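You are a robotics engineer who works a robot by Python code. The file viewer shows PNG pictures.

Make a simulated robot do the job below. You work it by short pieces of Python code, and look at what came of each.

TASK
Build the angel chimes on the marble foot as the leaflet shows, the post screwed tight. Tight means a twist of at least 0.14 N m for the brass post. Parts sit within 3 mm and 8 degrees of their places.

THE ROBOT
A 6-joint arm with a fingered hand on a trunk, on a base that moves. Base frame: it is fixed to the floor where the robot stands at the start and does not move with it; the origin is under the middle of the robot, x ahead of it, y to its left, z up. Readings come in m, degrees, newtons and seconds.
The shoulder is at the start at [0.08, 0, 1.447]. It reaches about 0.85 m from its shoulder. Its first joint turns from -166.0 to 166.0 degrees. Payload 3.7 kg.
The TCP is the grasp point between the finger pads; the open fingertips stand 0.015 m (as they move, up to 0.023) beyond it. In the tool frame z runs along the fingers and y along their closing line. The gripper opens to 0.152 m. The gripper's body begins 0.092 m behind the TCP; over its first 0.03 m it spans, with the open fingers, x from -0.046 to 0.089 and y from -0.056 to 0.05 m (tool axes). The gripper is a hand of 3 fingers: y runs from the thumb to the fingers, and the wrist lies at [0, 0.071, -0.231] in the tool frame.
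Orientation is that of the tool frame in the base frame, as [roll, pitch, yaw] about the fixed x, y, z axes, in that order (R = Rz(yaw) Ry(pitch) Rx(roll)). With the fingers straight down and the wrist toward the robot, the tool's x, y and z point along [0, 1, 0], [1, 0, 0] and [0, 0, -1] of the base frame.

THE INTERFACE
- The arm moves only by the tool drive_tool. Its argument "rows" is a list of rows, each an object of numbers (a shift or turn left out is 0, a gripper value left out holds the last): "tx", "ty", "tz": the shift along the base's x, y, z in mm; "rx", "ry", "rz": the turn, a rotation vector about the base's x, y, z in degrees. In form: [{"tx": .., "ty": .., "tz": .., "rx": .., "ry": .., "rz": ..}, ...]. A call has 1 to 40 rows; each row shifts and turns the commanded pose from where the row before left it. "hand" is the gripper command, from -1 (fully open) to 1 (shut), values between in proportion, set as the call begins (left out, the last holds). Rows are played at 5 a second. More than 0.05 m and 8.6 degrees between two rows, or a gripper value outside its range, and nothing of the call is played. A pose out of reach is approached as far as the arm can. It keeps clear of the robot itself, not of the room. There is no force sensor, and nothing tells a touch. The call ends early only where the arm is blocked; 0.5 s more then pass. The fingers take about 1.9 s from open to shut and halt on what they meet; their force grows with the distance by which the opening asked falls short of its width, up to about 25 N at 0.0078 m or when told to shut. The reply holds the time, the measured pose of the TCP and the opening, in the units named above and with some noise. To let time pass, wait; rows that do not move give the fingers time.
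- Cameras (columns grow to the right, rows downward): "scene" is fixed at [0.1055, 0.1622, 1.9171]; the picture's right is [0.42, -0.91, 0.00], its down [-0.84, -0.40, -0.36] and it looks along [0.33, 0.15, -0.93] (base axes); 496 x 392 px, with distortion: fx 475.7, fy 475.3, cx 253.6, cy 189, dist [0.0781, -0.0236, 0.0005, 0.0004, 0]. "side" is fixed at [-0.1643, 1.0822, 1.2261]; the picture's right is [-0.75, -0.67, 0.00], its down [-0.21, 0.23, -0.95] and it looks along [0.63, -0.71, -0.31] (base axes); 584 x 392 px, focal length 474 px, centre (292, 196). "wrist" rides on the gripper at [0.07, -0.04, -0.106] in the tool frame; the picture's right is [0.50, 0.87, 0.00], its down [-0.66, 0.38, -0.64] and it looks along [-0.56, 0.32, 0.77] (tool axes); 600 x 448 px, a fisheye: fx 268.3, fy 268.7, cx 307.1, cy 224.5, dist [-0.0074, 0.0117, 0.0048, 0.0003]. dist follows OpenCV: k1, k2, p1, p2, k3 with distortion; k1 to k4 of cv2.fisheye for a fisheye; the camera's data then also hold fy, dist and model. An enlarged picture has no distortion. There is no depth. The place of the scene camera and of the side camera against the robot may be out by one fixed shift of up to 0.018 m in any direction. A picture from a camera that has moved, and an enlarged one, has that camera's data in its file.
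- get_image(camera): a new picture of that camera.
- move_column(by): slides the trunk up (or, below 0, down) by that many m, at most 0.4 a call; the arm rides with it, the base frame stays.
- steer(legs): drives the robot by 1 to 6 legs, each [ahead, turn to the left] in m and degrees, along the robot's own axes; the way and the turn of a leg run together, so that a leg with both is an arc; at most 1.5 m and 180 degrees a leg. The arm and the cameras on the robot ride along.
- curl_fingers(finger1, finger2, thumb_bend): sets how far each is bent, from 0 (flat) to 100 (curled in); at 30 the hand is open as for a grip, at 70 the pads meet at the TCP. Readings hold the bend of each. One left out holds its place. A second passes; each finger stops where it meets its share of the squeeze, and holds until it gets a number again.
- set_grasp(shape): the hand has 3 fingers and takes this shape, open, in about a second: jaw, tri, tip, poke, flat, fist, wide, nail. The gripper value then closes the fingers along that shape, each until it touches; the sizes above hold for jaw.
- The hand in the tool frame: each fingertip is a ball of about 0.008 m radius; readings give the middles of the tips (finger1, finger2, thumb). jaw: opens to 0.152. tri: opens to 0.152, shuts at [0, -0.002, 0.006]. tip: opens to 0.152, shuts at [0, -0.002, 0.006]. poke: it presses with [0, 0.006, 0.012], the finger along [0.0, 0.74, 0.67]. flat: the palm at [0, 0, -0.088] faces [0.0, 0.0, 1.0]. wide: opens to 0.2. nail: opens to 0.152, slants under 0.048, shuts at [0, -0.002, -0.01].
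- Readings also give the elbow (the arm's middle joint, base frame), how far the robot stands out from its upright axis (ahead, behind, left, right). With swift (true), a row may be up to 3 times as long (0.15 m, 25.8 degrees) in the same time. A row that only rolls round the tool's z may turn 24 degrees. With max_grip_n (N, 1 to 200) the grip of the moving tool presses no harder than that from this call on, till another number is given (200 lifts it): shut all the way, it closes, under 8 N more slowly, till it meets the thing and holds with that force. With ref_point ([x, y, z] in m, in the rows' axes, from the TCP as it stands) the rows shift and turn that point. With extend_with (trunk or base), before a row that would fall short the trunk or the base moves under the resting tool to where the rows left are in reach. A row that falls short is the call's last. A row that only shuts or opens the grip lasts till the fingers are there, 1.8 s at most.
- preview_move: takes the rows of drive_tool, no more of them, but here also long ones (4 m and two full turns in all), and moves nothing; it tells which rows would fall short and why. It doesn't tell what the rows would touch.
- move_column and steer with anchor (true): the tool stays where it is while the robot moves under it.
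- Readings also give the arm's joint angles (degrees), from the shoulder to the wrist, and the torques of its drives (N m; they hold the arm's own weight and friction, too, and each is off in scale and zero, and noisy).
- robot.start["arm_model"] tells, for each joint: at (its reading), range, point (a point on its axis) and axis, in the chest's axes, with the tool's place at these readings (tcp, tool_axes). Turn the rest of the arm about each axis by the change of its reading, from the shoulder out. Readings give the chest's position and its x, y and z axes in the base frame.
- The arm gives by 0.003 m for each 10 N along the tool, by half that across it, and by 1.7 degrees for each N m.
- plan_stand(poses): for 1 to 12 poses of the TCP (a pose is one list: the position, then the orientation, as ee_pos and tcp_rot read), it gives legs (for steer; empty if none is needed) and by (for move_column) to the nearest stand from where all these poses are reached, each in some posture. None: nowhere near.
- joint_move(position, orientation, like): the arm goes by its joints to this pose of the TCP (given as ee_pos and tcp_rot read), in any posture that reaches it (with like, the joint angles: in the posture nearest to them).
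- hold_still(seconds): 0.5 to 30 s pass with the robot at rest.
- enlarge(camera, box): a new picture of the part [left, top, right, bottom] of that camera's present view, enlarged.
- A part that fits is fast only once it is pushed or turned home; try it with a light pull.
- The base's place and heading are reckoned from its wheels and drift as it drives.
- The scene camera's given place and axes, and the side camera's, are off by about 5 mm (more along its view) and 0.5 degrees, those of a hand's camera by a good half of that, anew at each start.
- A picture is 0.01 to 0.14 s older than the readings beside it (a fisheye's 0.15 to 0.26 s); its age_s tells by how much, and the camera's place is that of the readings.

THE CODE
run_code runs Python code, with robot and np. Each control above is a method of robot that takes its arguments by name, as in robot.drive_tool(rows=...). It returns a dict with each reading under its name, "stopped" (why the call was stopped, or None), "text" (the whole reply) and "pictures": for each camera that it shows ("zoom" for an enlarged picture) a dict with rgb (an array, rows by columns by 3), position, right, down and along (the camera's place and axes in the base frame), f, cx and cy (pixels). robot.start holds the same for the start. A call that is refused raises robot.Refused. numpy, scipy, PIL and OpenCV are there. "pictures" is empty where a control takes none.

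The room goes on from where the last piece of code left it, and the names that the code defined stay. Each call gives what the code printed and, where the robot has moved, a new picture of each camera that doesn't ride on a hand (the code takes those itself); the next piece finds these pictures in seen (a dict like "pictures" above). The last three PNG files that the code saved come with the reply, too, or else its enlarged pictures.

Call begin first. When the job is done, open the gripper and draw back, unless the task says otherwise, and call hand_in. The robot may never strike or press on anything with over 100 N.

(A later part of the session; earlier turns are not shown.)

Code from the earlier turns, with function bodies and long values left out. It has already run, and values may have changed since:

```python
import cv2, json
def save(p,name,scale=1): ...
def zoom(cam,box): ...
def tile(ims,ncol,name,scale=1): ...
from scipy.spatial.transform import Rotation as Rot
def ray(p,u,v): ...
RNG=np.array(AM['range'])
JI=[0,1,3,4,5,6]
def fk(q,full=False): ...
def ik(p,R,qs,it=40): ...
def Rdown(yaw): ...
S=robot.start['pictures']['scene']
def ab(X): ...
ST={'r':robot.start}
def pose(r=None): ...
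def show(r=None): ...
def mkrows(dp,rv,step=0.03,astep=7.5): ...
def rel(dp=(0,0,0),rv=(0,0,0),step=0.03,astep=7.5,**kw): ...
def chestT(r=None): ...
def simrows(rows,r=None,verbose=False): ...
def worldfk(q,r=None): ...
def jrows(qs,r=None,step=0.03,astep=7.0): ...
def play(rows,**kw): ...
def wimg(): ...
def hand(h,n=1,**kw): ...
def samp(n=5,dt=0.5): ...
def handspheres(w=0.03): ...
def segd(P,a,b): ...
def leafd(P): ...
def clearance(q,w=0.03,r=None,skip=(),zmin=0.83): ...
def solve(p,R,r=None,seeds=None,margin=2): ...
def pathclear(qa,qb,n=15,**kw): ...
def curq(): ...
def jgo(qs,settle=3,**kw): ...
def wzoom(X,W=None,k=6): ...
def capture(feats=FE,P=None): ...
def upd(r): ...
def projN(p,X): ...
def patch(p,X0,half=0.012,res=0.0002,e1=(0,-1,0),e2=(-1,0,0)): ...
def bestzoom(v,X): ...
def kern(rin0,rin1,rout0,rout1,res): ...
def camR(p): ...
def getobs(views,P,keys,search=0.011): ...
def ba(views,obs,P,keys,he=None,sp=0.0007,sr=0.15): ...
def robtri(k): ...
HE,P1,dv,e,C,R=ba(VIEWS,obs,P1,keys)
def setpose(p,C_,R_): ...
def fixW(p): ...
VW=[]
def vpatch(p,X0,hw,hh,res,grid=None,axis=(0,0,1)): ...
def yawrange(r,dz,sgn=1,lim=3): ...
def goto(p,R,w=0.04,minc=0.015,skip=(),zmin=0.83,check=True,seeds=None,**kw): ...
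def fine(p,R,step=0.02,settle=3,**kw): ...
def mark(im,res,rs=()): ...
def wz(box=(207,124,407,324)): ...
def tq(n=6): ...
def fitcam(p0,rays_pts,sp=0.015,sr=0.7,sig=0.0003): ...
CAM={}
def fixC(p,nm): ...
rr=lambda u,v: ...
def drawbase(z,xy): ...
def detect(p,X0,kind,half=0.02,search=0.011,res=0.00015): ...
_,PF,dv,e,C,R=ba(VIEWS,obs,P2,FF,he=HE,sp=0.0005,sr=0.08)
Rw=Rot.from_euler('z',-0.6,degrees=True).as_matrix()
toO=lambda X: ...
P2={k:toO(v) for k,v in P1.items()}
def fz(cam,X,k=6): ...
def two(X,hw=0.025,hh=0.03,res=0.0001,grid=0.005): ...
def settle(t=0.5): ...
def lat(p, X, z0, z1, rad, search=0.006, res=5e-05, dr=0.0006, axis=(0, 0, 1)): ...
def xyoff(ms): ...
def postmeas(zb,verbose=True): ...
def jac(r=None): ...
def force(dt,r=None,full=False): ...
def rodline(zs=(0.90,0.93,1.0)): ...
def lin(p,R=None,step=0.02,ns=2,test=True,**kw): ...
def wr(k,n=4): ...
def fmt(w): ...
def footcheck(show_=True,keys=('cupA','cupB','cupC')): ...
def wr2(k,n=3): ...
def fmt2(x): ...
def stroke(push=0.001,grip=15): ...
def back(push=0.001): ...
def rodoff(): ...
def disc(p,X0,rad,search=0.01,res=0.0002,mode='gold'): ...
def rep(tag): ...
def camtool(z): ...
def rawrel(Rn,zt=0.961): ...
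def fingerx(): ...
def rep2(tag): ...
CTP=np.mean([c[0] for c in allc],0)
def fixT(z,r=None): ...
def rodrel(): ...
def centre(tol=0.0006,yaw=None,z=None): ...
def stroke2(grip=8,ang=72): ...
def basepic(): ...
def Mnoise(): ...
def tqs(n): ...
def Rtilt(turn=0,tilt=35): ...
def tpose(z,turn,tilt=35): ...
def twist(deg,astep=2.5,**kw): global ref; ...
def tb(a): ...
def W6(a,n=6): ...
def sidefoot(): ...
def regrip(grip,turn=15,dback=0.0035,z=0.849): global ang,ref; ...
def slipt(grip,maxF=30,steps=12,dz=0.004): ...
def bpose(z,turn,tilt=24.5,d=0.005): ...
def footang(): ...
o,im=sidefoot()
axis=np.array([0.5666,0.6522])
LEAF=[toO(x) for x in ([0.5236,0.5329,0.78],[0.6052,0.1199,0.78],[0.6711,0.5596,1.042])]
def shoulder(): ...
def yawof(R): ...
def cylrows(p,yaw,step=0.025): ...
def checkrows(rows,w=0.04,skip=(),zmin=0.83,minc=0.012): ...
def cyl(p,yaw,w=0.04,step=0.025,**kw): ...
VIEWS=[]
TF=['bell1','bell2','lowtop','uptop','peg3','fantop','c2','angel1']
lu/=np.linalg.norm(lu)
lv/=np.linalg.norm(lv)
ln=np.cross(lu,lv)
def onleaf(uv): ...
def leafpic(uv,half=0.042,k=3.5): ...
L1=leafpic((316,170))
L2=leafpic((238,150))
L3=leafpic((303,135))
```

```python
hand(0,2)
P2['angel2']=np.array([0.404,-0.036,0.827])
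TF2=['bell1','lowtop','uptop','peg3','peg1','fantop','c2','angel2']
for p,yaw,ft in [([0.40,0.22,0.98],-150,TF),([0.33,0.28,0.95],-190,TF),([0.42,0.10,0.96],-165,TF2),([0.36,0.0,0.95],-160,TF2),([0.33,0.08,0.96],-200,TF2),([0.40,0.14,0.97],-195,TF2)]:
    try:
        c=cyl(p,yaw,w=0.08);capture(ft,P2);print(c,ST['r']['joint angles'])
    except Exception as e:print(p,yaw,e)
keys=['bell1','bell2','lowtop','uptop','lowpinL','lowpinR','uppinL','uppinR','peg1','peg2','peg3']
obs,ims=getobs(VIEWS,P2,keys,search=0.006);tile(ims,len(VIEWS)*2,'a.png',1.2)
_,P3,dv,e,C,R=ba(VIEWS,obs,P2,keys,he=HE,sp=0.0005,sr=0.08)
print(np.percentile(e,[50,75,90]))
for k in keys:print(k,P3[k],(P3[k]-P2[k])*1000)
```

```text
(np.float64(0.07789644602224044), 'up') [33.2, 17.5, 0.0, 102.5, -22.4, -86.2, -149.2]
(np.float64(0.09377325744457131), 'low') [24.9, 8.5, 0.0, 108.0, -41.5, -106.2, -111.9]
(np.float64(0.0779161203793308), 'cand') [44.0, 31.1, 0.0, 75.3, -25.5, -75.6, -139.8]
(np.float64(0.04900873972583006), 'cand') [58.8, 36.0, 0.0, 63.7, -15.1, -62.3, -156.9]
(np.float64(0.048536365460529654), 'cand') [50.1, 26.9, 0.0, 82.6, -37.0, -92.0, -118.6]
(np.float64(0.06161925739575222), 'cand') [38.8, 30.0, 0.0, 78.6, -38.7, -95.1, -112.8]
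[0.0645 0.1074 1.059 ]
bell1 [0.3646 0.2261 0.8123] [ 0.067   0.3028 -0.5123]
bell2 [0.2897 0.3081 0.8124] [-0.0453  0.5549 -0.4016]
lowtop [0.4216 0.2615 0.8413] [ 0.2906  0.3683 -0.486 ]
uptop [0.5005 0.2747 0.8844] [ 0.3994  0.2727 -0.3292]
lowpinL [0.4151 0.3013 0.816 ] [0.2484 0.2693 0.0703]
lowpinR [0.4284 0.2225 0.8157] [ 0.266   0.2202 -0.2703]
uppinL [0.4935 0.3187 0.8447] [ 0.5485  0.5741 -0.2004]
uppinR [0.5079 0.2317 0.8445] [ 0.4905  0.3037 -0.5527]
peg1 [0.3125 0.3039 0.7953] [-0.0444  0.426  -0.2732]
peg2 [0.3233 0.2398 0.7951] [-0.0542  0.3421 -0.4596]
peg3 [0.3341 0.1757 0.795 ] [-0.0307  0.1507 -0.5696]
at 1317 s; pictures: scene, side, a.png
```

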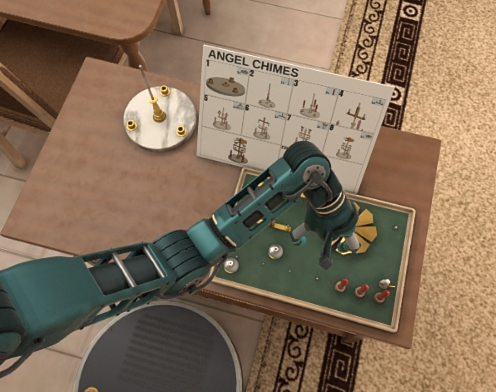

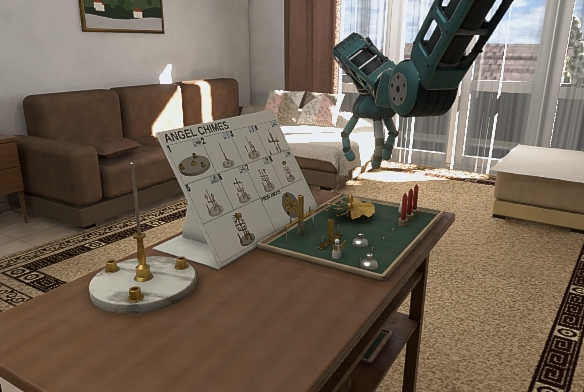

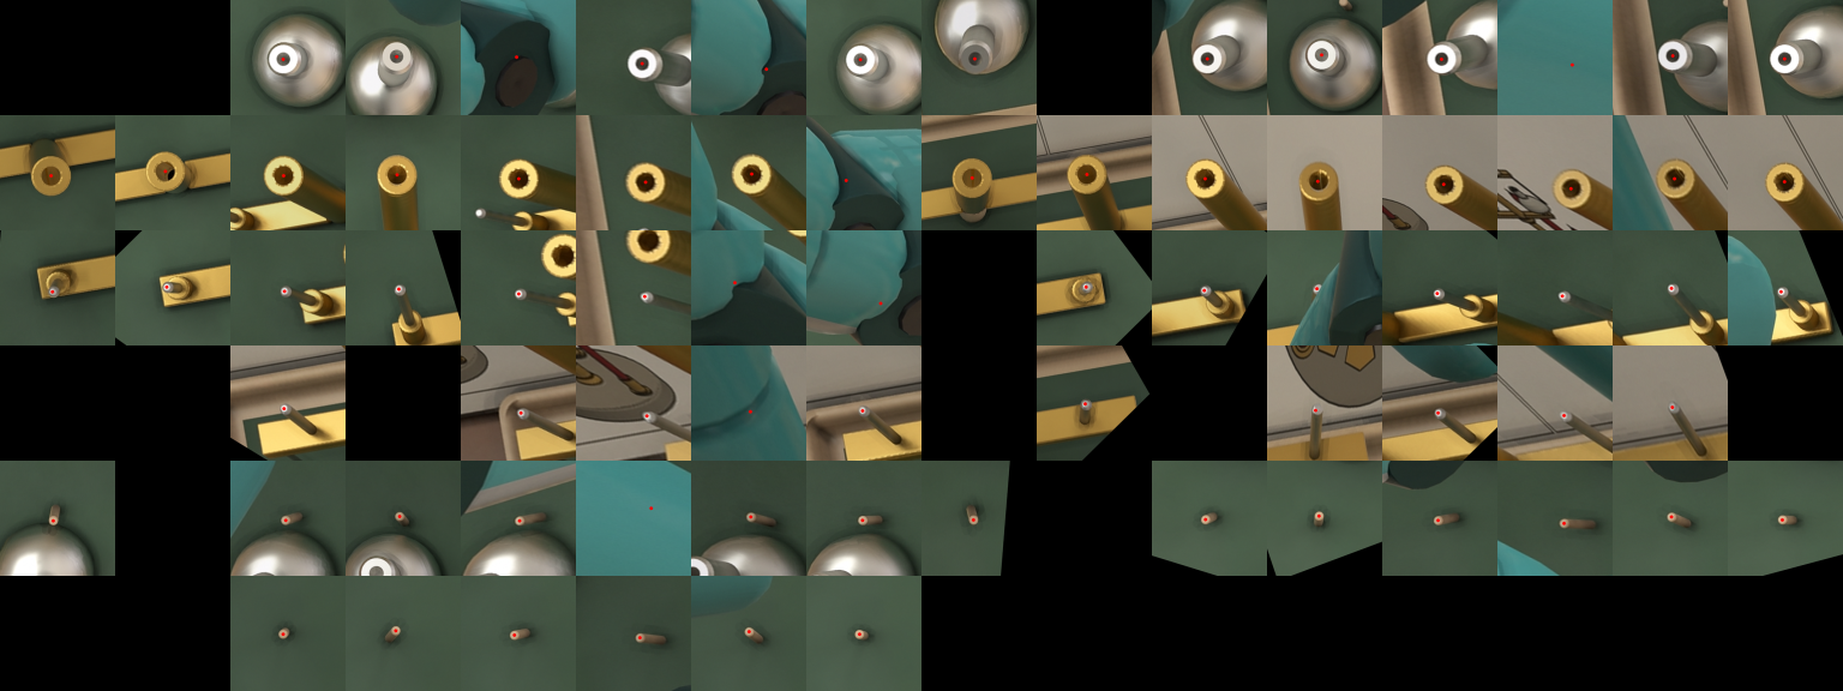

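```python
show()
dmean=np.mean([P3[k]-P2[k] for k in P3],0)
for k in ('c1','c2','c3','fantop','angel1'):P2[k]=P2[k]+dmean
P2.update(P3)
VW2=[{'W':setpose(v['W'],c_,r_),'Z':{k:setpose(z,c_,r_) for k,z in v['Z'].items()}} for v,c_,r_ in zip(VIEWS,C,R)]
def viaO(z): return setpose(z,toO(z['position'])+dmean,Rw@camR(z))
ALLV=VW2+[{'W':viaO(v['W']),'Z':{k:viaO(z) for k,z in v['Z'].items()}} for v in VW]
def redlat(z,X,z0,z1):
    im,XX,e1=vpatch(z,[X[0],X[1],(z0+z1)/2],0.012,(z1-z0)/2,0.0001);f=im.astype(float)
    m=((f[...,0]>1.9*f[...,1])&(f[...,0]>50)).mean(0);w=m.sum()*0.1
    if not 11<w<12.8 or m[0]>0.1 or m[-1]>0.1:return None
    return ((m*np.arange(len(m))).sum()/m.sum()-len(m)//2)*0.0001,e1[:2],w
for k in ('c1','c2','c3'):
    for (a,b) in ((0.848,0.856),(0.818,0.826)):
        ms=[]
        for v in ALLV:
            z=bestzoom(v,np.r_[P2[k][:2],a])
            if z is None:continue
            m=redlat(z,P2[k],a,b)
            if m:ms.append(m)
        if len(ms)>1:
            o=xyoff(ms);res_=[m[0]-m[1]@o for m in ms];print(k,a,len(ms),P2[k][:2]+o,o*1000,'rms',np.std(res_)*1000,'w',np.mean([m[2] for m in ms]),'cond',np.linalg.svd([m[1] for m in ms])[1])
ims=[]
for k,dz,hh in [('c2',-0.045,0.055),('angel1',-0.02,0.055),('angel2',-0.02,0.055),('fantop',-0.025,0.055)]:
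    X=P2[k]+[0,0,dz];cs_=[]
    for v in ALLV:
        z=bestzoom(v,X)
        if z is not None:d=X-z['position'];cs_.append((abs(d[2])/np.hypot(d[0],d[1])+np.linalg.norm(d),z))
    cs_.sort(key=lambda c:c[0])
    for c in cs_[:2]:ims.append(vpatch(c[1],X,0.023,hh,0.0002,0.005)[0])
tile(ims,8,'a.png')
```

```text
t 1317.4 p [0.4004, 0.1423, 0.9674] rot [-180.0, 0.2, 164.9] w 0.0752 q [38.8, 30.0, 0.0, 78.6, -38.7, -95.1, -112.8] chest [-0.0604, 0.425, 1.4256] base [-0.064, 0.4247, 9.0]
c1 0.848 13 [0.3496 0.0571] [0.9497 0.5131] rms 0.10447078683005609 w 11.788414055080723 cond [3.1145 1.8166]
c1 0.818 13 [0.3496 0.057 ] [0.9767 0.4061] rms 0.12414422757010679 w 11.636942070275406 cond [3.0911 1.8562]
c2 0.848 13 [0.3569 0.0126] [0.8315 0.9367] rms 0.1846233817331401 w 11.816144349477684 cond [3.1827 1.6942]
c2 0.818 14 [0.3568 0.0124] [0.7731 0.7192] rms 0.20328348010806055 w 11.649735449735449 cond [3.3164 1.7325]
c3 0.848 12 [ 0.3641 -0.0322] [0.5336 0.9376] rms 0.1559535512944497 w 11.975720164609053 cond [3.0948 1.5564]
c3 0.818 10 [ 0.364  -0.0324] [0.4937 0.7714] rms 0.19787301353260345 w 11.494074074074074 cond [2.8541 1.3617]
at 1317 s; pictures: a.png
```

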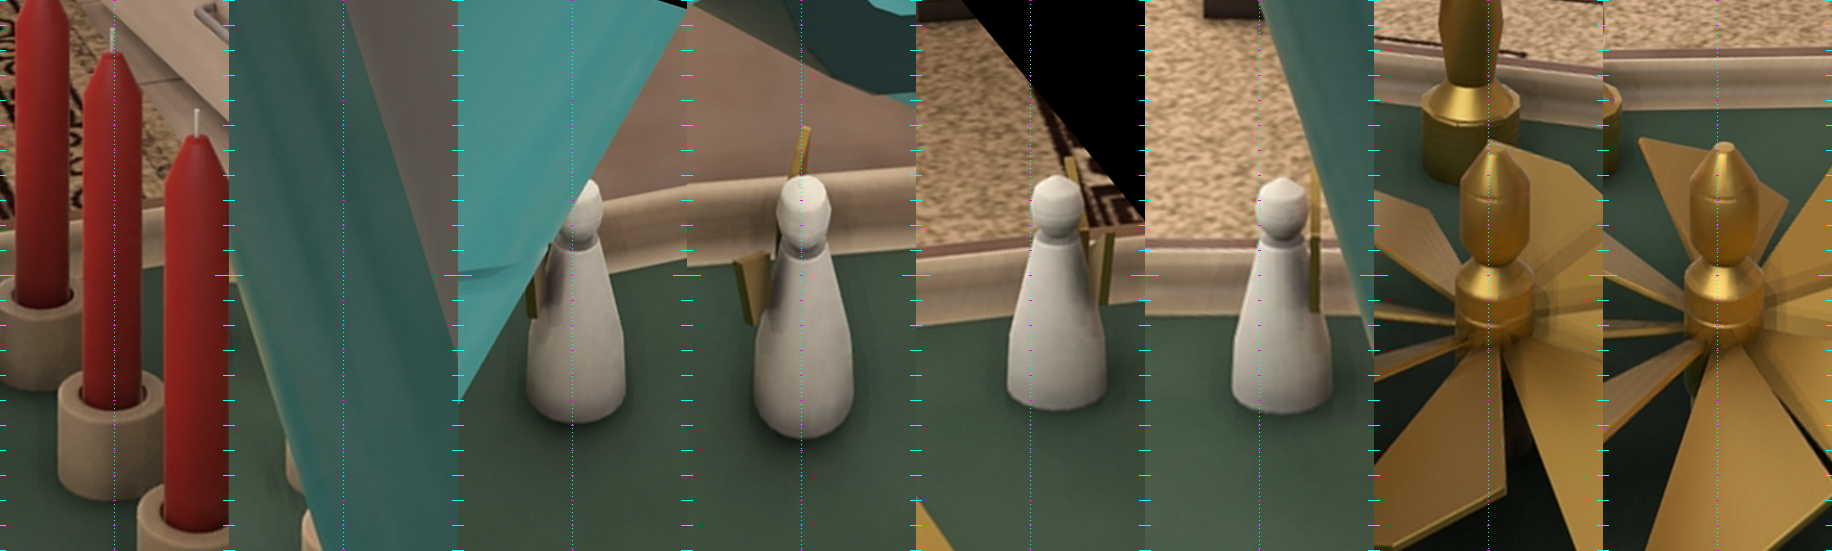

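```python
P2['c1']=np.array([0.3496,0.0571,0.870]);P2['c2']=np.array([0.3569,0.0126,0.870]);P2['c3']=np.array([0.3641,-0.0322,0.870])
def fake(h):
    r=dict(ST['r']);c=list(r['chest position']);c[2]=h;r['chest position']=c;return r
def scan(p,hs,yaws,w=0.02,skip=(),zmin=0.79):
    for h in hs:
        r=fake(h);s=''
        for y in yaws:
            qs=[q for q in solve(p,Rdown(y),r=r,seeds=[[9-np.degrees(np.arctan2(p[1]-0.438,p[0]-0.018)),45,0,55,-25,-80,-140]]) if q[3]>10]
            if qs:c=clearance(qs[0],w,r=r,skip=skip,zmin=zmin);s+=' %d:e%d/%d%s'%(y,qs[0][3],c[0]*1000,c[1][0])
        print('  h',h,s)
for k in ('cupA','cupB','cupC'):
    print(k);scan(np.r_[PF[k][:2],0.875],[1.08,1.12,1.16,1.2,1.28,1.36],range(-75,-166,-10) if k!='cupA' else range(-78,-112,-4))
for k in ('c1','c3'):
    print(k);scan(np.r_[P2[k][:2],0.856],[1.28,1.36,1.42],range(-150,-251,-20),skip=('cand',))
```

```text
cupA
  h 1.08  -82:e35/12p -86:e34/13p -90:e32/13p -94:e29/14p -98:e25/15p -102:e18/16p
  h 1.12  -82:e36/12p -86:e34/13p -90:e32/13p -94:e30/14p -98:e26/15p -102:e20/16p
  h 1.16  -78:e34/12p -82:e33/12p -86:e32/13p -90:e29/13p -94:e26/14p -98:e21/15p
  h 1.2  -78:e29/12p -82:e27/12p -86:e25/13p -90:e21/13p
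  h 1.28 
  h 1.36 
cupB
  h 1.08  -85:e84/-8p -95:e82/5p -105:e79/13p -115:e75/15p -125:e71/11p
  h 1.12  -75:e86/-20p -85:e84/-8p -95:e82/5p -105:e79/13p -115:e76/15p -125:e71/11p -135:e66/10p
  h 1.16  -75:e85/-20p -85:e83/-8p -95:e81/5p -105:e78/13p -115:e75/15p -125:e70/11p -135:e65/10p -145:e60/13p
  h 1.2  -75:e83/-20p -85:e81/-8p -95:e79/5p -105:e76/13p -115:e72/15p -125:e68/11p -135:e63/10p -145:e57/13p -155:e50/17p
  h 1.28  -75:e75/-20p -85:e74/-8p -95:e71/5p -105:e68/13p -115:e64/15p -125:e59/11p -135:e53/10p -145:e46/13p -155:e37/17p -165:e22/21p
  h 1.36  -75:e62/-20p -85:e61/-8p -95:e58/5p -105:e54/13p -115:e48/15p -125:e41/11p -135:e31/10p
cupC
  h 1.08  -95:e88/20l -105:e86/17p -115:e83/13p -125:e80/11l -135:e76/4l
  h 1.12  -95:e88/20l -105:e86/17p -115:e83/13p -125:e80/11l -135:e76/4l -145:e72/0l
  h 1.16  -95:e87/20l -105:e85/17p -115:e83/13p -125:e79/11l -135:e75/4l -145:e71/0l -155:e66/1l
  h 1.2  -95:e85/20l -105:e83/17p -115:e81/13p -125:e77/11l -135:e73/4l -145:e69/0l -155:e64/1l -165:e58/7l
  h 1.28  -85:e79/9l -95:e78/20l -105:e76/17p -115:e73/13p -125:e69/11l -135:e65/4l -145:e60/0l -155:e54/1l -165:e47/7l
  h 1.36  -85:e66/9l -95:e65/20l -105:e63/17p -115:e59/13p -125:e55/11l -135:e50/4l -145:e43/0l -155:e33/1l
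c1
  h 1.28  -150:e91/46z -170:e88/46z -190:e82/46z -210:e75/46z -230:e65/46z
  h 1.36  -150:e78/46z -170:e75/46z -190:e69/46z -210:e60/46z -230:e48/46z -250:e31/46z
  h 1.42  -150:e65/46z -170:e61/46z -190:e53/46z -210:e41/46z
c3
  h 1.28  -170:e61/46z -190:e53/46z -210:e40/46z
  h 1.36  -170:e42/46z -190:e28/46z
  h 1.42
at 1317 s; pictures: none, as the robot has not moved
```

```python
G=np.array([0.0007,0.0012,0])
def pos2():
    W=fixW(wimg());p,R=pose();return (p+W['position']-R@CTP)/2,W
def place(X,yaw,tol=0.0006,n=4,R=None):
    # bring the grasp axis to X (TCP height X[2])
    Rd=Rdown(yaw) if R is None else R
    for it in range(n):
        p,W=pos2();R_=pose()[1];e=np.array(X)-(p+R_@G);rv=np.degrees(Rot.from_matrix(Rd@R_.T).as_rotvec())
        if np.linalg.norm(e[:2])<tol and abs(e[2])<0.001 and np.linalg.norm(rv)<0.45:break
        if np.linalg.norm(rv)<0.45:rv*=0
        assert np.linalg.norm(e)<0.02
        rel(e,rv,step=0.005);settle(0.7)
    return e
def tgt(X,yaw,z): return np.r_[X[:2],z]-Rdown(yaw)@G
def axpic(box=(237,120,377,300),r_=0.006):
    z=fixT(zoom('wrist',box));p,R=pose();im=z['rgb'].copy()
    for dz in np.arange(-0.03,0.09,0.004):
        for s in (-1,1):
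            u,v=projN(z,p+R@(G+[0,0,dz])+s*r_*z['right']);cv2.circle(im,(int(round(u)),int(round(v))),1,(0,255,255),-1)
    return im,z
upd(robot.move_column(by=-0.06,anchor=True));settle();hand(0.6,3)
YP=-230.7
cyl(tgt(P2['c1'],YP,0.93),YP,w=0.03);show()
lin(tgt(P2['c1'],YP,0.895),Rdown(YP));print(place(np.r_[P2['c1'][:2],0.895],YP)*1000)
b=tq(2);lin(tgt(P2['c1'],YP,0.856),Rdown(YP),step=0.006);print(force(tq(2)-b).round(2));print(place(np.r_[P2['c1'][:2],0.856],YP)*1000);show()
im,z=axpic();tile([im,fz('side',P2['c1'],5)],2,'a.png')
```

```text
t 1323.7 p [0.3483, 0.0548, 0.9297] rot [-180.0, 0.0, 129.6] w 0.0296 q [50.6, 40.8, 0.0, 63.2, -41.4, -106.6, -92.3] chest [-0.0604, 0.4251, 1.3667] base [-0.064, 0.4247, 9.0]
[ 0.7622 -1.9218 -1.488 ]
[ 0.19 -0.12 -0.13]
[ 1.1213 -1.2355 -1.6389]
t 1339.6 p [0.3492, 0.0544, 0.8549] rot [-180.0, -0.1, 129.4] w 0.0296 q [50.5, 41.7, 0.0, 45.3, -39.4, -93.7, -80.9] chest [-0.0604, 0.425, 1.3667] base [-0.064, 0.4247, 9.0]
at 1340 s; pictures: scene, side, a.png
```

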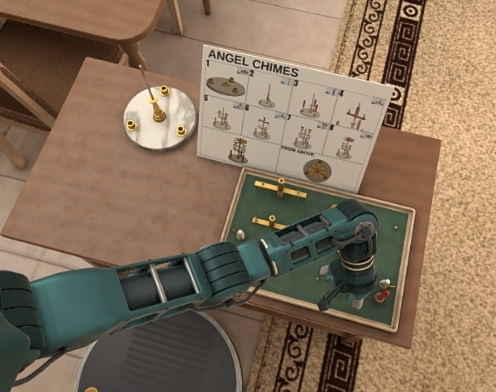

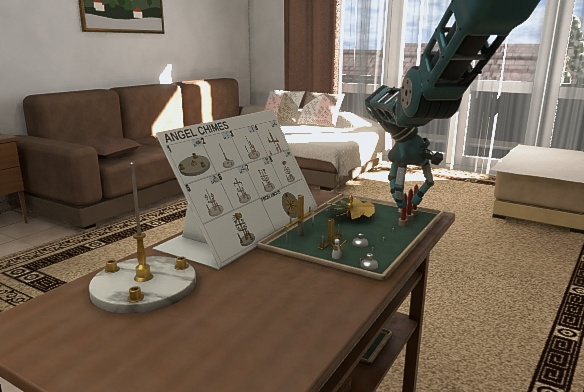

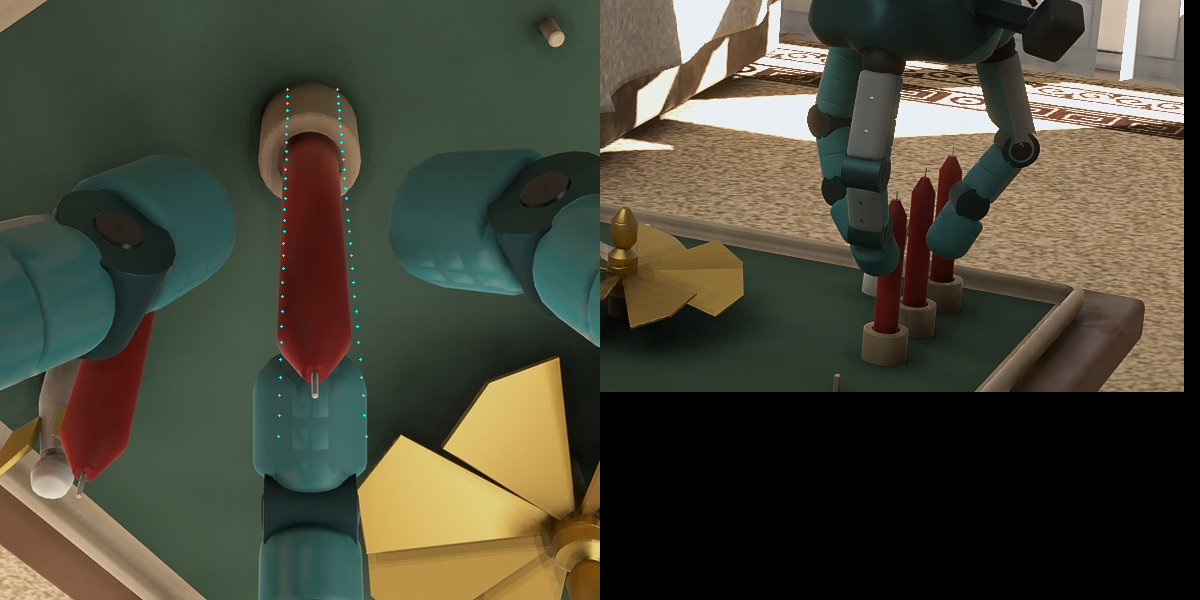

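```python
def place(X,yaw,tol=0.0007,n=4,R=None):
    Rd=Rdown(yaw) if R is None else R
    for it in range(n):
        p,W=pos2();R_=pose()[1];e=np.array(X)-(p+R_@G);rv=np.degrees(Rot.from_matrix(Rd@R_.T).as_rotvec())
        if np.linalg.norm(e[:2])<tol and abs(e[2])<0.0012 and np.linalg.norm(rv)<0.5:break
        if np.linalg.norm(rv)<0.5:rv*=0
        assert np.linalg.norm(e)<0.02
        rel(e*(0.6 if np.linalg.norm(e)<0.003 else 0.85),rv,step=0.005);settle(0.7)
    return e
G=np.array([0.0005,0.0009,0])
b=tq(3);hand(1,10,max_grip_n=6);settle();print(ST['r']['gripper_width'],force(tq(2)-b).round(2));zg=pos2()[0][2]
im1,z=axpic()
for i in range(3):
    rel([0,0,0.008],step=0.004);settle();print(force(tq(1)-b).round(2))
rel([0,0,0.03],step=0.008);settle();show()
im2,z=axpic();p=pose()[0];X=np.r_[p[:2],p[2]-0.045]
tile([im1,im2,vpatch(fz('side',X),X,0.02,0.045,0.00015,0.005)[0]],3,'a.png');print(zg,X)
```

```text
0.0083 [0.02 0.1  0.03]
[-0.04  0.13 -0.08]
[-0.    0.18  0.17]
[-0.1   0.12  0.01]
t 1353.3 p [0.3504, 0.0548, 0.907] rot [179.9, -0.1, 129.4] w 0.0079 q [50.4, 40.9, 0.0, 58.1, -40.5, -103.0, -88.7] chest [-0.0604, 0.425, 1.3667] base [-0.064, 0.4247, 9.0]
0.8553873732652739 [0.3504 0.0548 0.862 ]
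at 1353 s; pictures: scene, side, a.png
```

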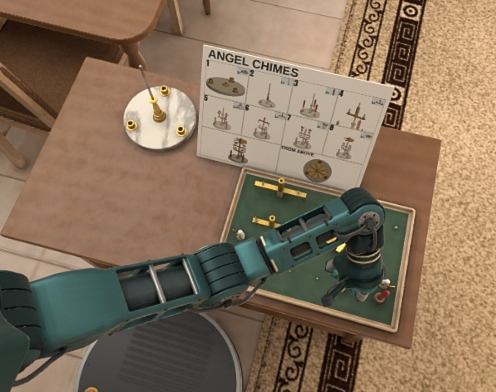

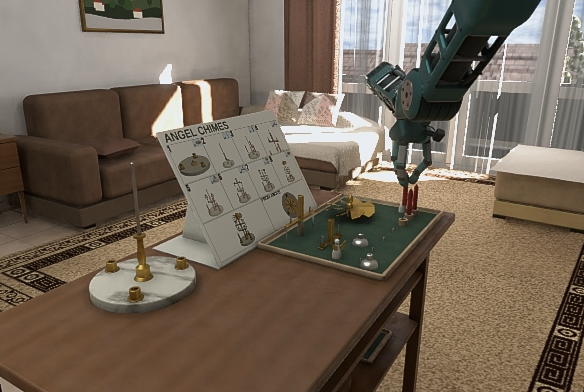

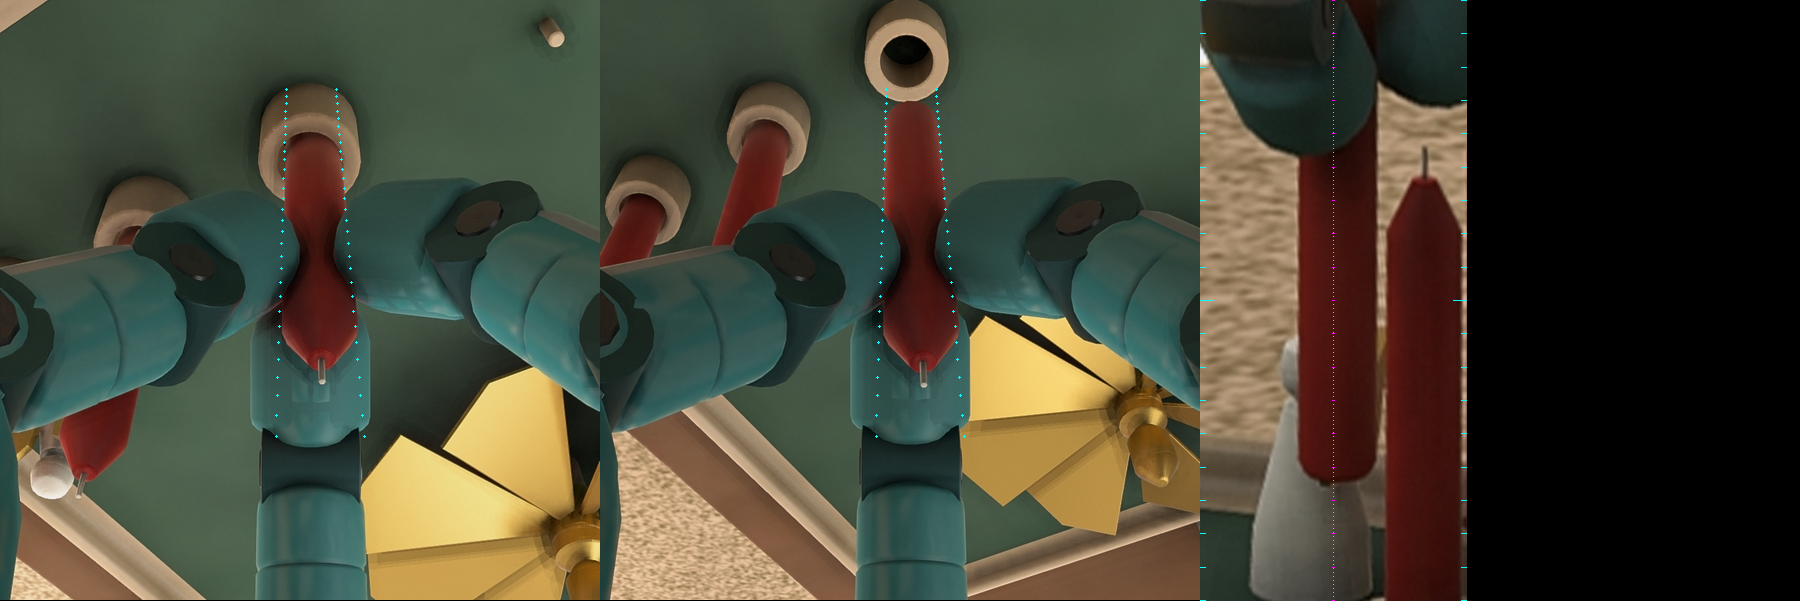

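```python
lin(pose()[0]+[0,0,0.05])
print(cyl([0.42,0.25,1.0],-170,w=0.012));print(cyl([0.48,0.45,1.06],-125,w=0.012));print(cyl([0.53,0.60,1.125],-95,w=0.012))
YA=-86
print(cyl(tgt(PF['cupA'],YA,1.125),YA,w=0.012));show()
place(np.r_[PF['cupA'][:2],1.125],YA,tol=0.0015)
for dz in np.arange(0,0.23,0.03):
    r=fake(ST['r']['chest position'][2]-dz);print(round(dz,2),clearance(curq(),0.012,r=r,zmin=0.80))
```

```text
(np.float64(0.05952245366922562), 'cand')
(np.float64(0.11126715751239918), 'up')
(np.float64(0.09594027106218299), 'post')
(np.float64(0.08030205576216665), 'post')
t 1368.6 p [0.638, 0.676, 1.1241] rot [-179.9, 0.2, -86.2] w 0.0087 q [-13.7, 73.5, 0.0, 35.7, -12.7, -71.1, -160.9] chest [-0.0603, 0.4253, 1.3667] base [-0.064, 0.4247, 9.0]
0.0 (np.float64(0.10172081289834148), 'post')
0.03 (np.float64(0.07913461309497626), 'post')
0.06 (np.float64(0.06194470593888281), 'post')
0.09 (np.float64(0.04947783193348093), 'post')
0.12 (np.float64(0.04189730993254294), 'post')
0.15 (np.float64(0.039962646288286746), 'post')
0.18 (np.float64(0.035835803055761214), 'post')
0.21 (np.float64(0.028183159406930298), 'post')
at 1370 s; pictures: scene, side
```

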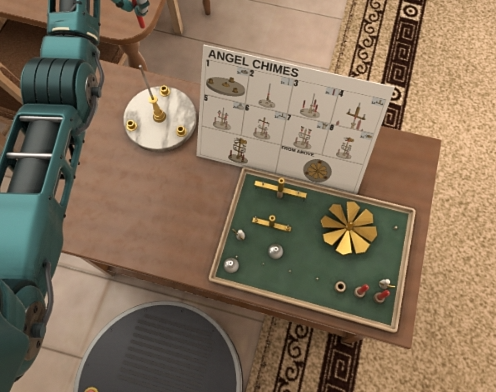

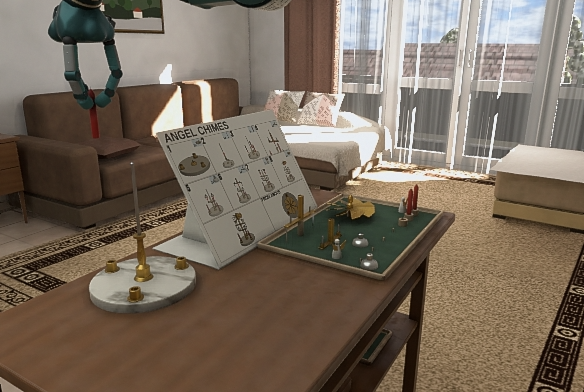

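```python
upd(robot.move_column(by=-0.19));settle();show();b=tq(2)
LC=0.072
lin(tgt(PF['cupA'],YA,0.8175+LC+0.012),Rdown(YA),step=0.008);print(force(tq(2)-b).round(2));show()
def candmeas(cup,zb):
    Z={c:fz(c,np.r_[cup[:2],0.835]) for c in('side','scene')};out=[];ims=[]
    ref_=[lat(Z[c],cup,0.806,0.813,0.009,search=0.002,dr=0.0003) for c in Z]
    for (a,b_) in ((0.004,0.012),(0.030,0.038)):
        ms=[redlat(Z[c],cup,zb+a,zb+b_) for c in Z];print([None if m is None else (round(m[0]*1000,2),round(m[2],1)) for m in ms])
        out.append(xyoff(ms) if all(m is not None for m in ms) else None)
    print('cup ref',[round(m[0]*1000,2) for m in ref_])
    ims=[vpatch(Z[c],np.r_[cup[:2],0.838],0.018,0.036,0.0001,0.005)[0] for c in Z]
    return out,ims
out,ims=candmeas(PF['cupA'],pose()[0][2]-LC);print(out)
tile(ims+[axpic()[0],fz('side',np.r_[axis,1.0],3)],4,'a.png',0.8)
```

```text
t 1373.3 p [0.6391, 0.675, 0.9358] rot [-179.9, 0.2, -86.2] w 0.0085 q [-13.7, 74.1, 0.0, 34.6, -12.7, -70.7, -160.8] chest [-0.061, 0.4258, 1.1764] base [-0.064, 0.4247, 9.0]
[ 0.07 -0.01 -0.05]
t 1377.8 p [0.6398, 0.6754, 0.9018] rot [179.9, 0.2, -85.7] w 0.0085 q [-13.6, 71.8, 0.0, 32.6, -12.7, -66.5, -160.4] chest [-0.061, 0.4258, 1.1764] base [-0.064, 0.4247, 9.0]
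[(np.float64(-0.05), np.float64(11.0)), None]
[(np.float64(0.45), np.float64(11.6)), None]
cup ref [np.float64(0.15), np.float64(0.2)]
[None, None]
at 1378 s; pictures: scene, side, a.png
```

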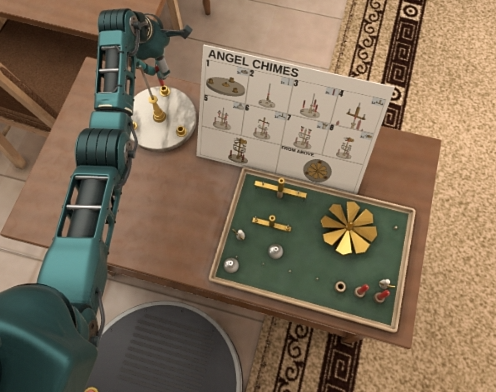

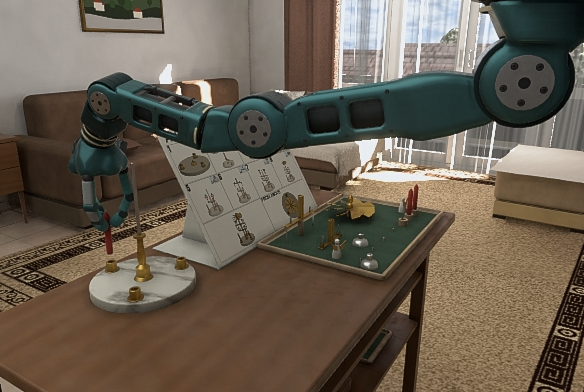

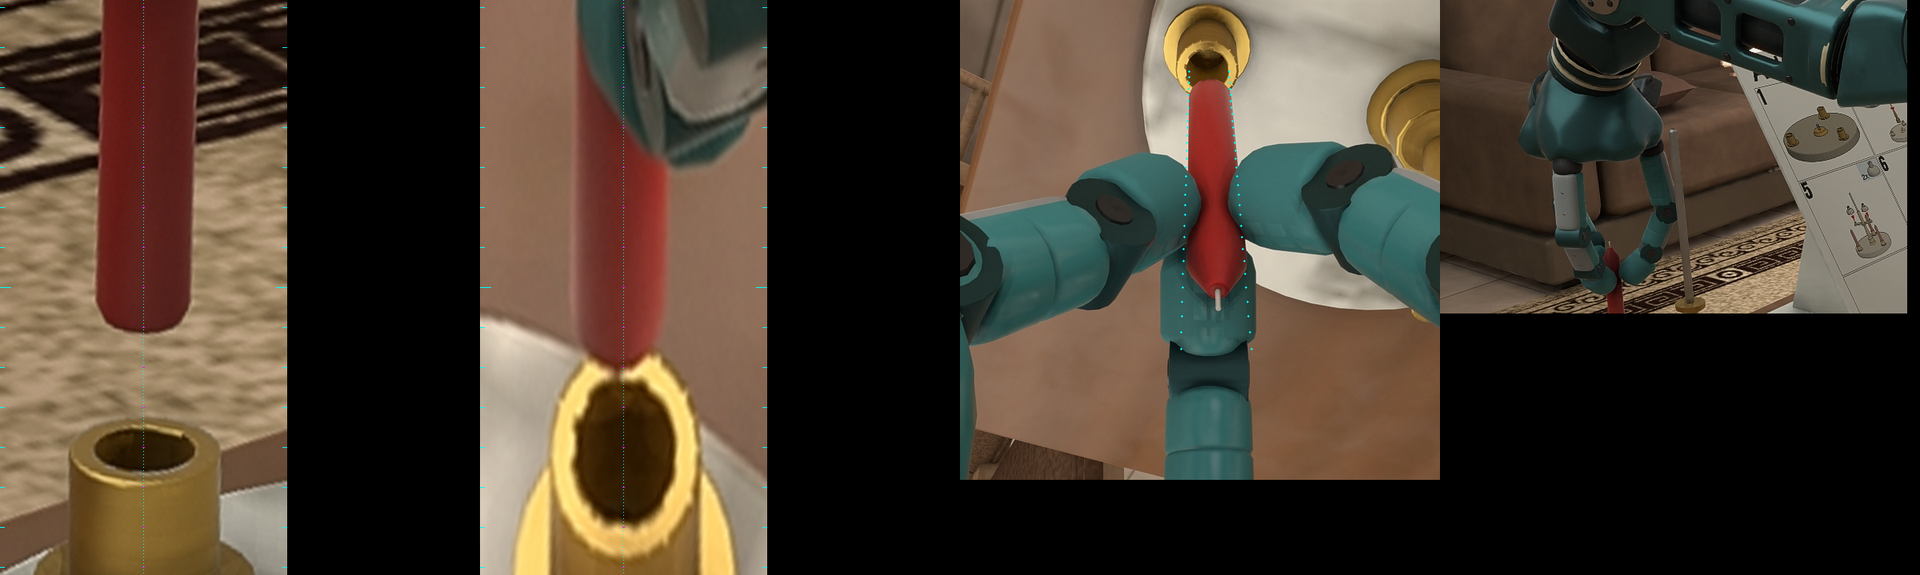

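```python
def e1s(X):
    out=[]
    for c in('side','scene'):
        d=np.array(X)-CAM[c][0];e=np.cross(d,[0,0,1.]);out.append(e[:2]/np.linalg.norm(e))
    return np.array(out)
def latmove(X,side,scene): return np.linalg.solve(e1s(X),np.array([side,scene])/1000)
def descend(total,step=0.0015,Fz=1.5,Fl=0.6,n=2,b=None,klat=1500,verbose=True):
    b=tq(4) if b is None else b;z0=pose()[0][2];done=0;d=np.zeros(2)
    while done<total-1e-6:
        s=min(step,total-done);rel([d[0],d[1],-s]);done+=s;settle(0.5);F=force(tq(n)-b)
        if verbose:print('  %.1f z %.4f'%(done*1000,pose()[0][2]),F.round(2))
        d=np.clip(F[:2]/klat,-0.0008,0.0008) if np.linalg.norm(F[:2])>Fl else np.zeros(2)
        if F[2]>Fz or np.linalg.norm(F[:2])>4:break
    return F,b
d=latmove(PF['cupA'],0.2,0.9);rel([d[0]*0.8,d[1]*0.8,-0.011],step=0.005);settle()
def candmeas(cup,zb):
    Z={c:fz(c,np.r_[cup[:2],0.835]) for c in('side','scene')}
    ref_=[lat(Z[c],cup,0.806,0.813,0.009,search=0.002,dr=0.0003)[0] for c in Z]
    ms=[lat(Z[c],cup,zb+0.014,zb+0.024,0.0058,search=0.005,dr=0.0003)[0] for c in Z]
    o=(np.array(ms)-ref_)*1000;print('offset side, scene mm',o.round(2))
    return o,[vpatch(Z[c],np.r_[cup[:2],0.83],0.018,0.03,0.0001,0.005)[0] for c in Z]
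o,ims=candmeas(PF['cupA'],pose()[0][2]-LC);show()
if np.abs(o).max()<0.9:
    F,b=descend(0.026,step=0.002)
    ims+=candmeas(PF['cupA'],0.82)[1]
tile(ims,4,'a.png')
```

```text
offset side, scene mm [ 0.25 -0.35]
t 1379.4 p [0.6384, 0.6752, 0.8906] rot [179.9, 0.2, -85.7] w 0.0089 q [-13.6, 71.3, 0.0, 31.1, -12.9, -64.5, -159.9] chest [-0.061, 0.4258, 1.1764] base [-0.064, 0.4247, 9.0]
  2.0 z 0.8878 [-0.07 -0.06  0.16]
  4.0 z 0.8869 [-0.02 -0.08  0.02]
  6.0 z 0.8850 [-0.03  0.02  0.77]
  8.0 z 0.8854 [0.24 0.09 2.15]
offset side, scene mm [ 1.25 -0.15]
at 1390 s; pictures: scene, side, a.png
```

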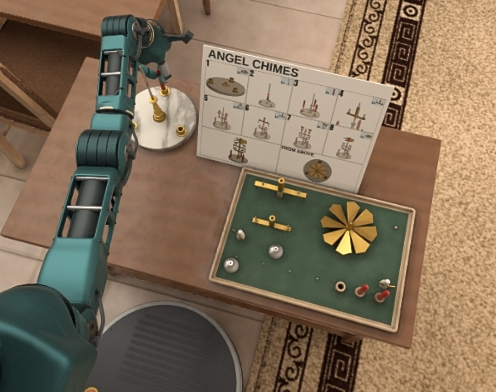

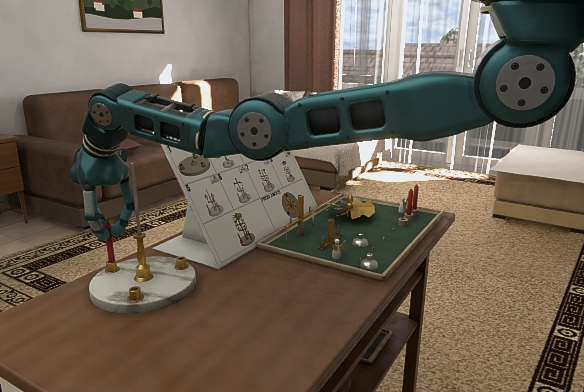

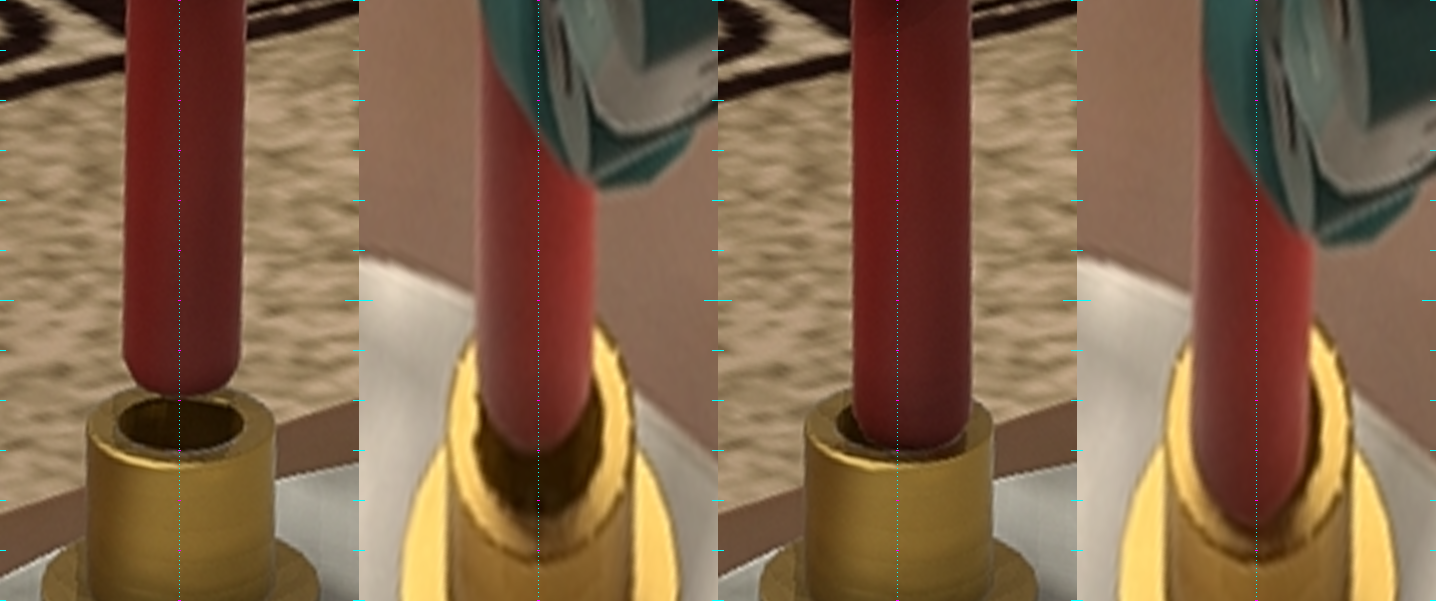

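```python
def align(meas,X,tol=0.3,n=5,gain=0.7):
    for it in range(n):
        o,ims=meas()
        if np.abs(o).max()<tol:break
        d=latmove(X,-o[0],-o[1])*gain;rel([d[0],d[1],0]);settle(0.6)
    return o,ims
rel([0,0,0.0035]);settle()
o,ims=align(lambda:candmeas(PF['cupA'],0.817),PF['cupA'],tol=0.35)
print(pose()[0],force(tq(2)-b))
F,b=descend(0.027,step=0.003,b=b)
ims+=candmeas(PF['cupA'],0.81)[1]
tile(ims,4,'a.png')
```

```text
offset side, scene mm [0.55 0.05]
offset side, scene mm [0.75 0.4 ]
offset side, scene mm [ 0.6 -0.2]
offset side, scene mm [ 0.35 -0.4 ]
offset side, scene mm [-0.8 -0.5]
[0.6394 0.6756 0.8844] [-0.0237 -0.0126  0.1379]
  3.0 z 0.8836 [-0.04  0.   -0.03]
  6.0 z 0.8803 [ 0.05 -0.04 -0.09]
  9.0 z 0.8770 [-0.04 -0.02  0.02]
  12.0 z 0.8738 [-0.08  0.02  0.03]
  15.0 z 0.8717 [-0.1   0.02  0.09]
  18.0 z 0.8687 [ 0.06 -0.24  1.93]
offset side, scene mm [-0.1 -0.1]
at 1413 s; pictures: scene, side, a.png
```

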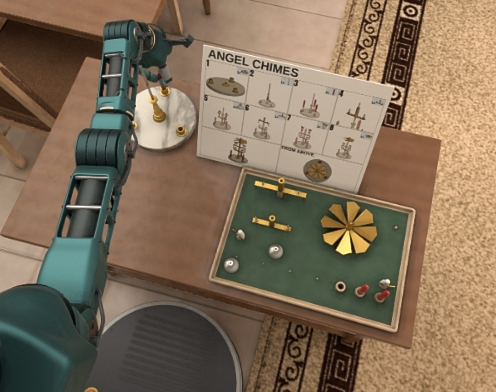

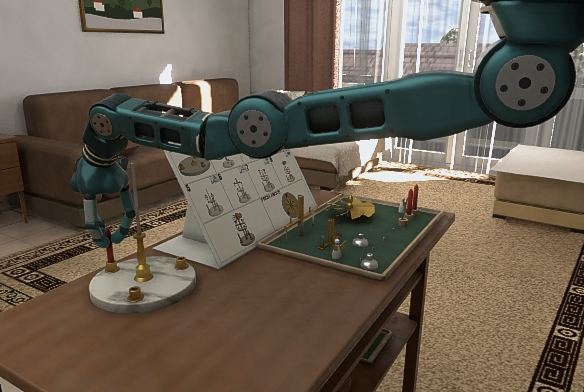

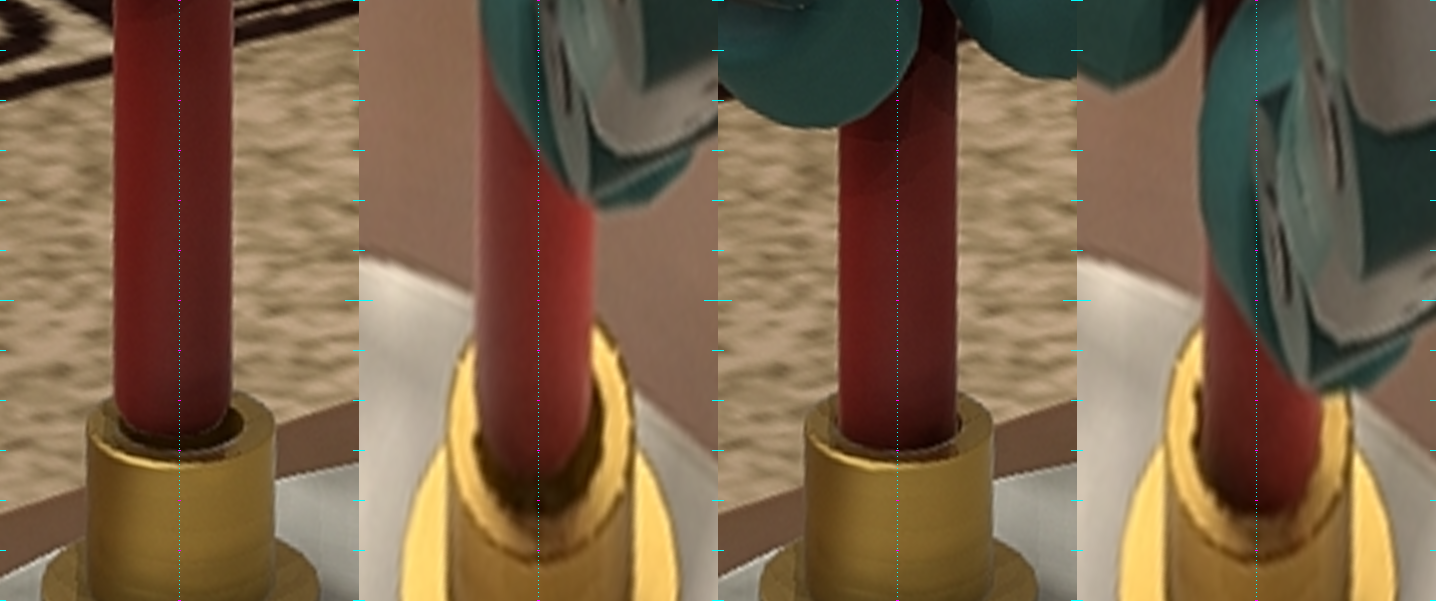

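```python
F,_=descend(0.005,step=0.0015,Fz=4.5,b=b)
for i in range(6):
    rel([0,0,0.0013]);settle();F=force(tq(2)-b);print('up',pose()[0][2],F.round(2))
    if F[2]<-1.0 or (i>0 and abs(F[2])<0.25 and abs(Fp)<0.25):break
    Fp=F[2]
X=np.r_[PF['cupA'][:2],0.855]
save(vpatch(fz('side',X),X,0.02,0.05,0.00015,0.005)[0],'a.png')
```

```text
1.5 z 0.8684 [ 0.2  -0.15  2.79]
  3.0 z 0.8679 [ 0.55 -0.06  3.62]
  4.5 z 0.8677 [-0.12 -0.23  5.25]
up 0.8679 [ 0.1  -0.23  4.01]
up 0.8679 [-0.08 -0.11  2.85]
up 0.8681 [0.37 0.02 1.89]
up 0.8682 [-0.03 -0.09 -0.02]
up 0.8693 [-0.14 -0.13  0.14]
at 1430 s; pictures: scene, side, a.png
```

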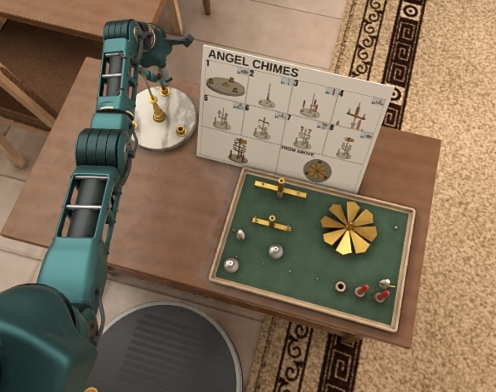

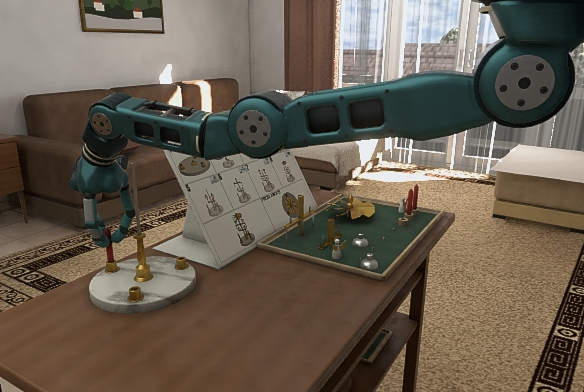

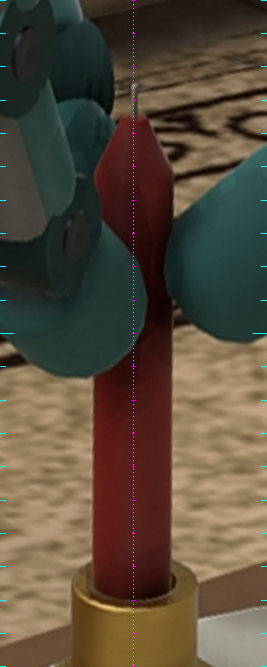

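```python
def release(h=0.65,steps=(0.85,0.75)):
    for s in steps:
        if s>h:hand(s,3)
    hand(h,3);settle()
F,_=descend(0.004,step=0.001,Fz=0.4,b=b)
release();print(ST['r']['gripper_width'],force(tq(2)-b).round(2))
lin(pose()[0]+[0,0,0.05],step=0.006)
upd(robot.move_column(by=0.19));settle();show()
def candcheck(k):
    X=np.r_[PF[k][:2],0.85];return [vpatch(fz(c,X),X,0.02,0.055,0.0002,0.005)[0] for c in('side','scene')]
tile(candcheck('cupA'),2,'a.png')
```

```text
1.0 z 0.8687 [-0.07 -0.1   0.03]
  2.0 z 0.8684 [ 0.05 -0.08  1.37]
0.0264 [-0.01 -0.06  0.18]
t 1445.2 p [0.64, 0.6755, 1.1081] rot [179.9, 0.2, -85.7] w 0.0267 q [-13.6, 73.3, 0.0, 32.8, -12.6, -68.1, -160.8] chest [-0.0592, 0.4249, 1.3648] base [-0.064, 0.4247, 9.0]
at 1445 s; pictures: scene, side, a.png
```

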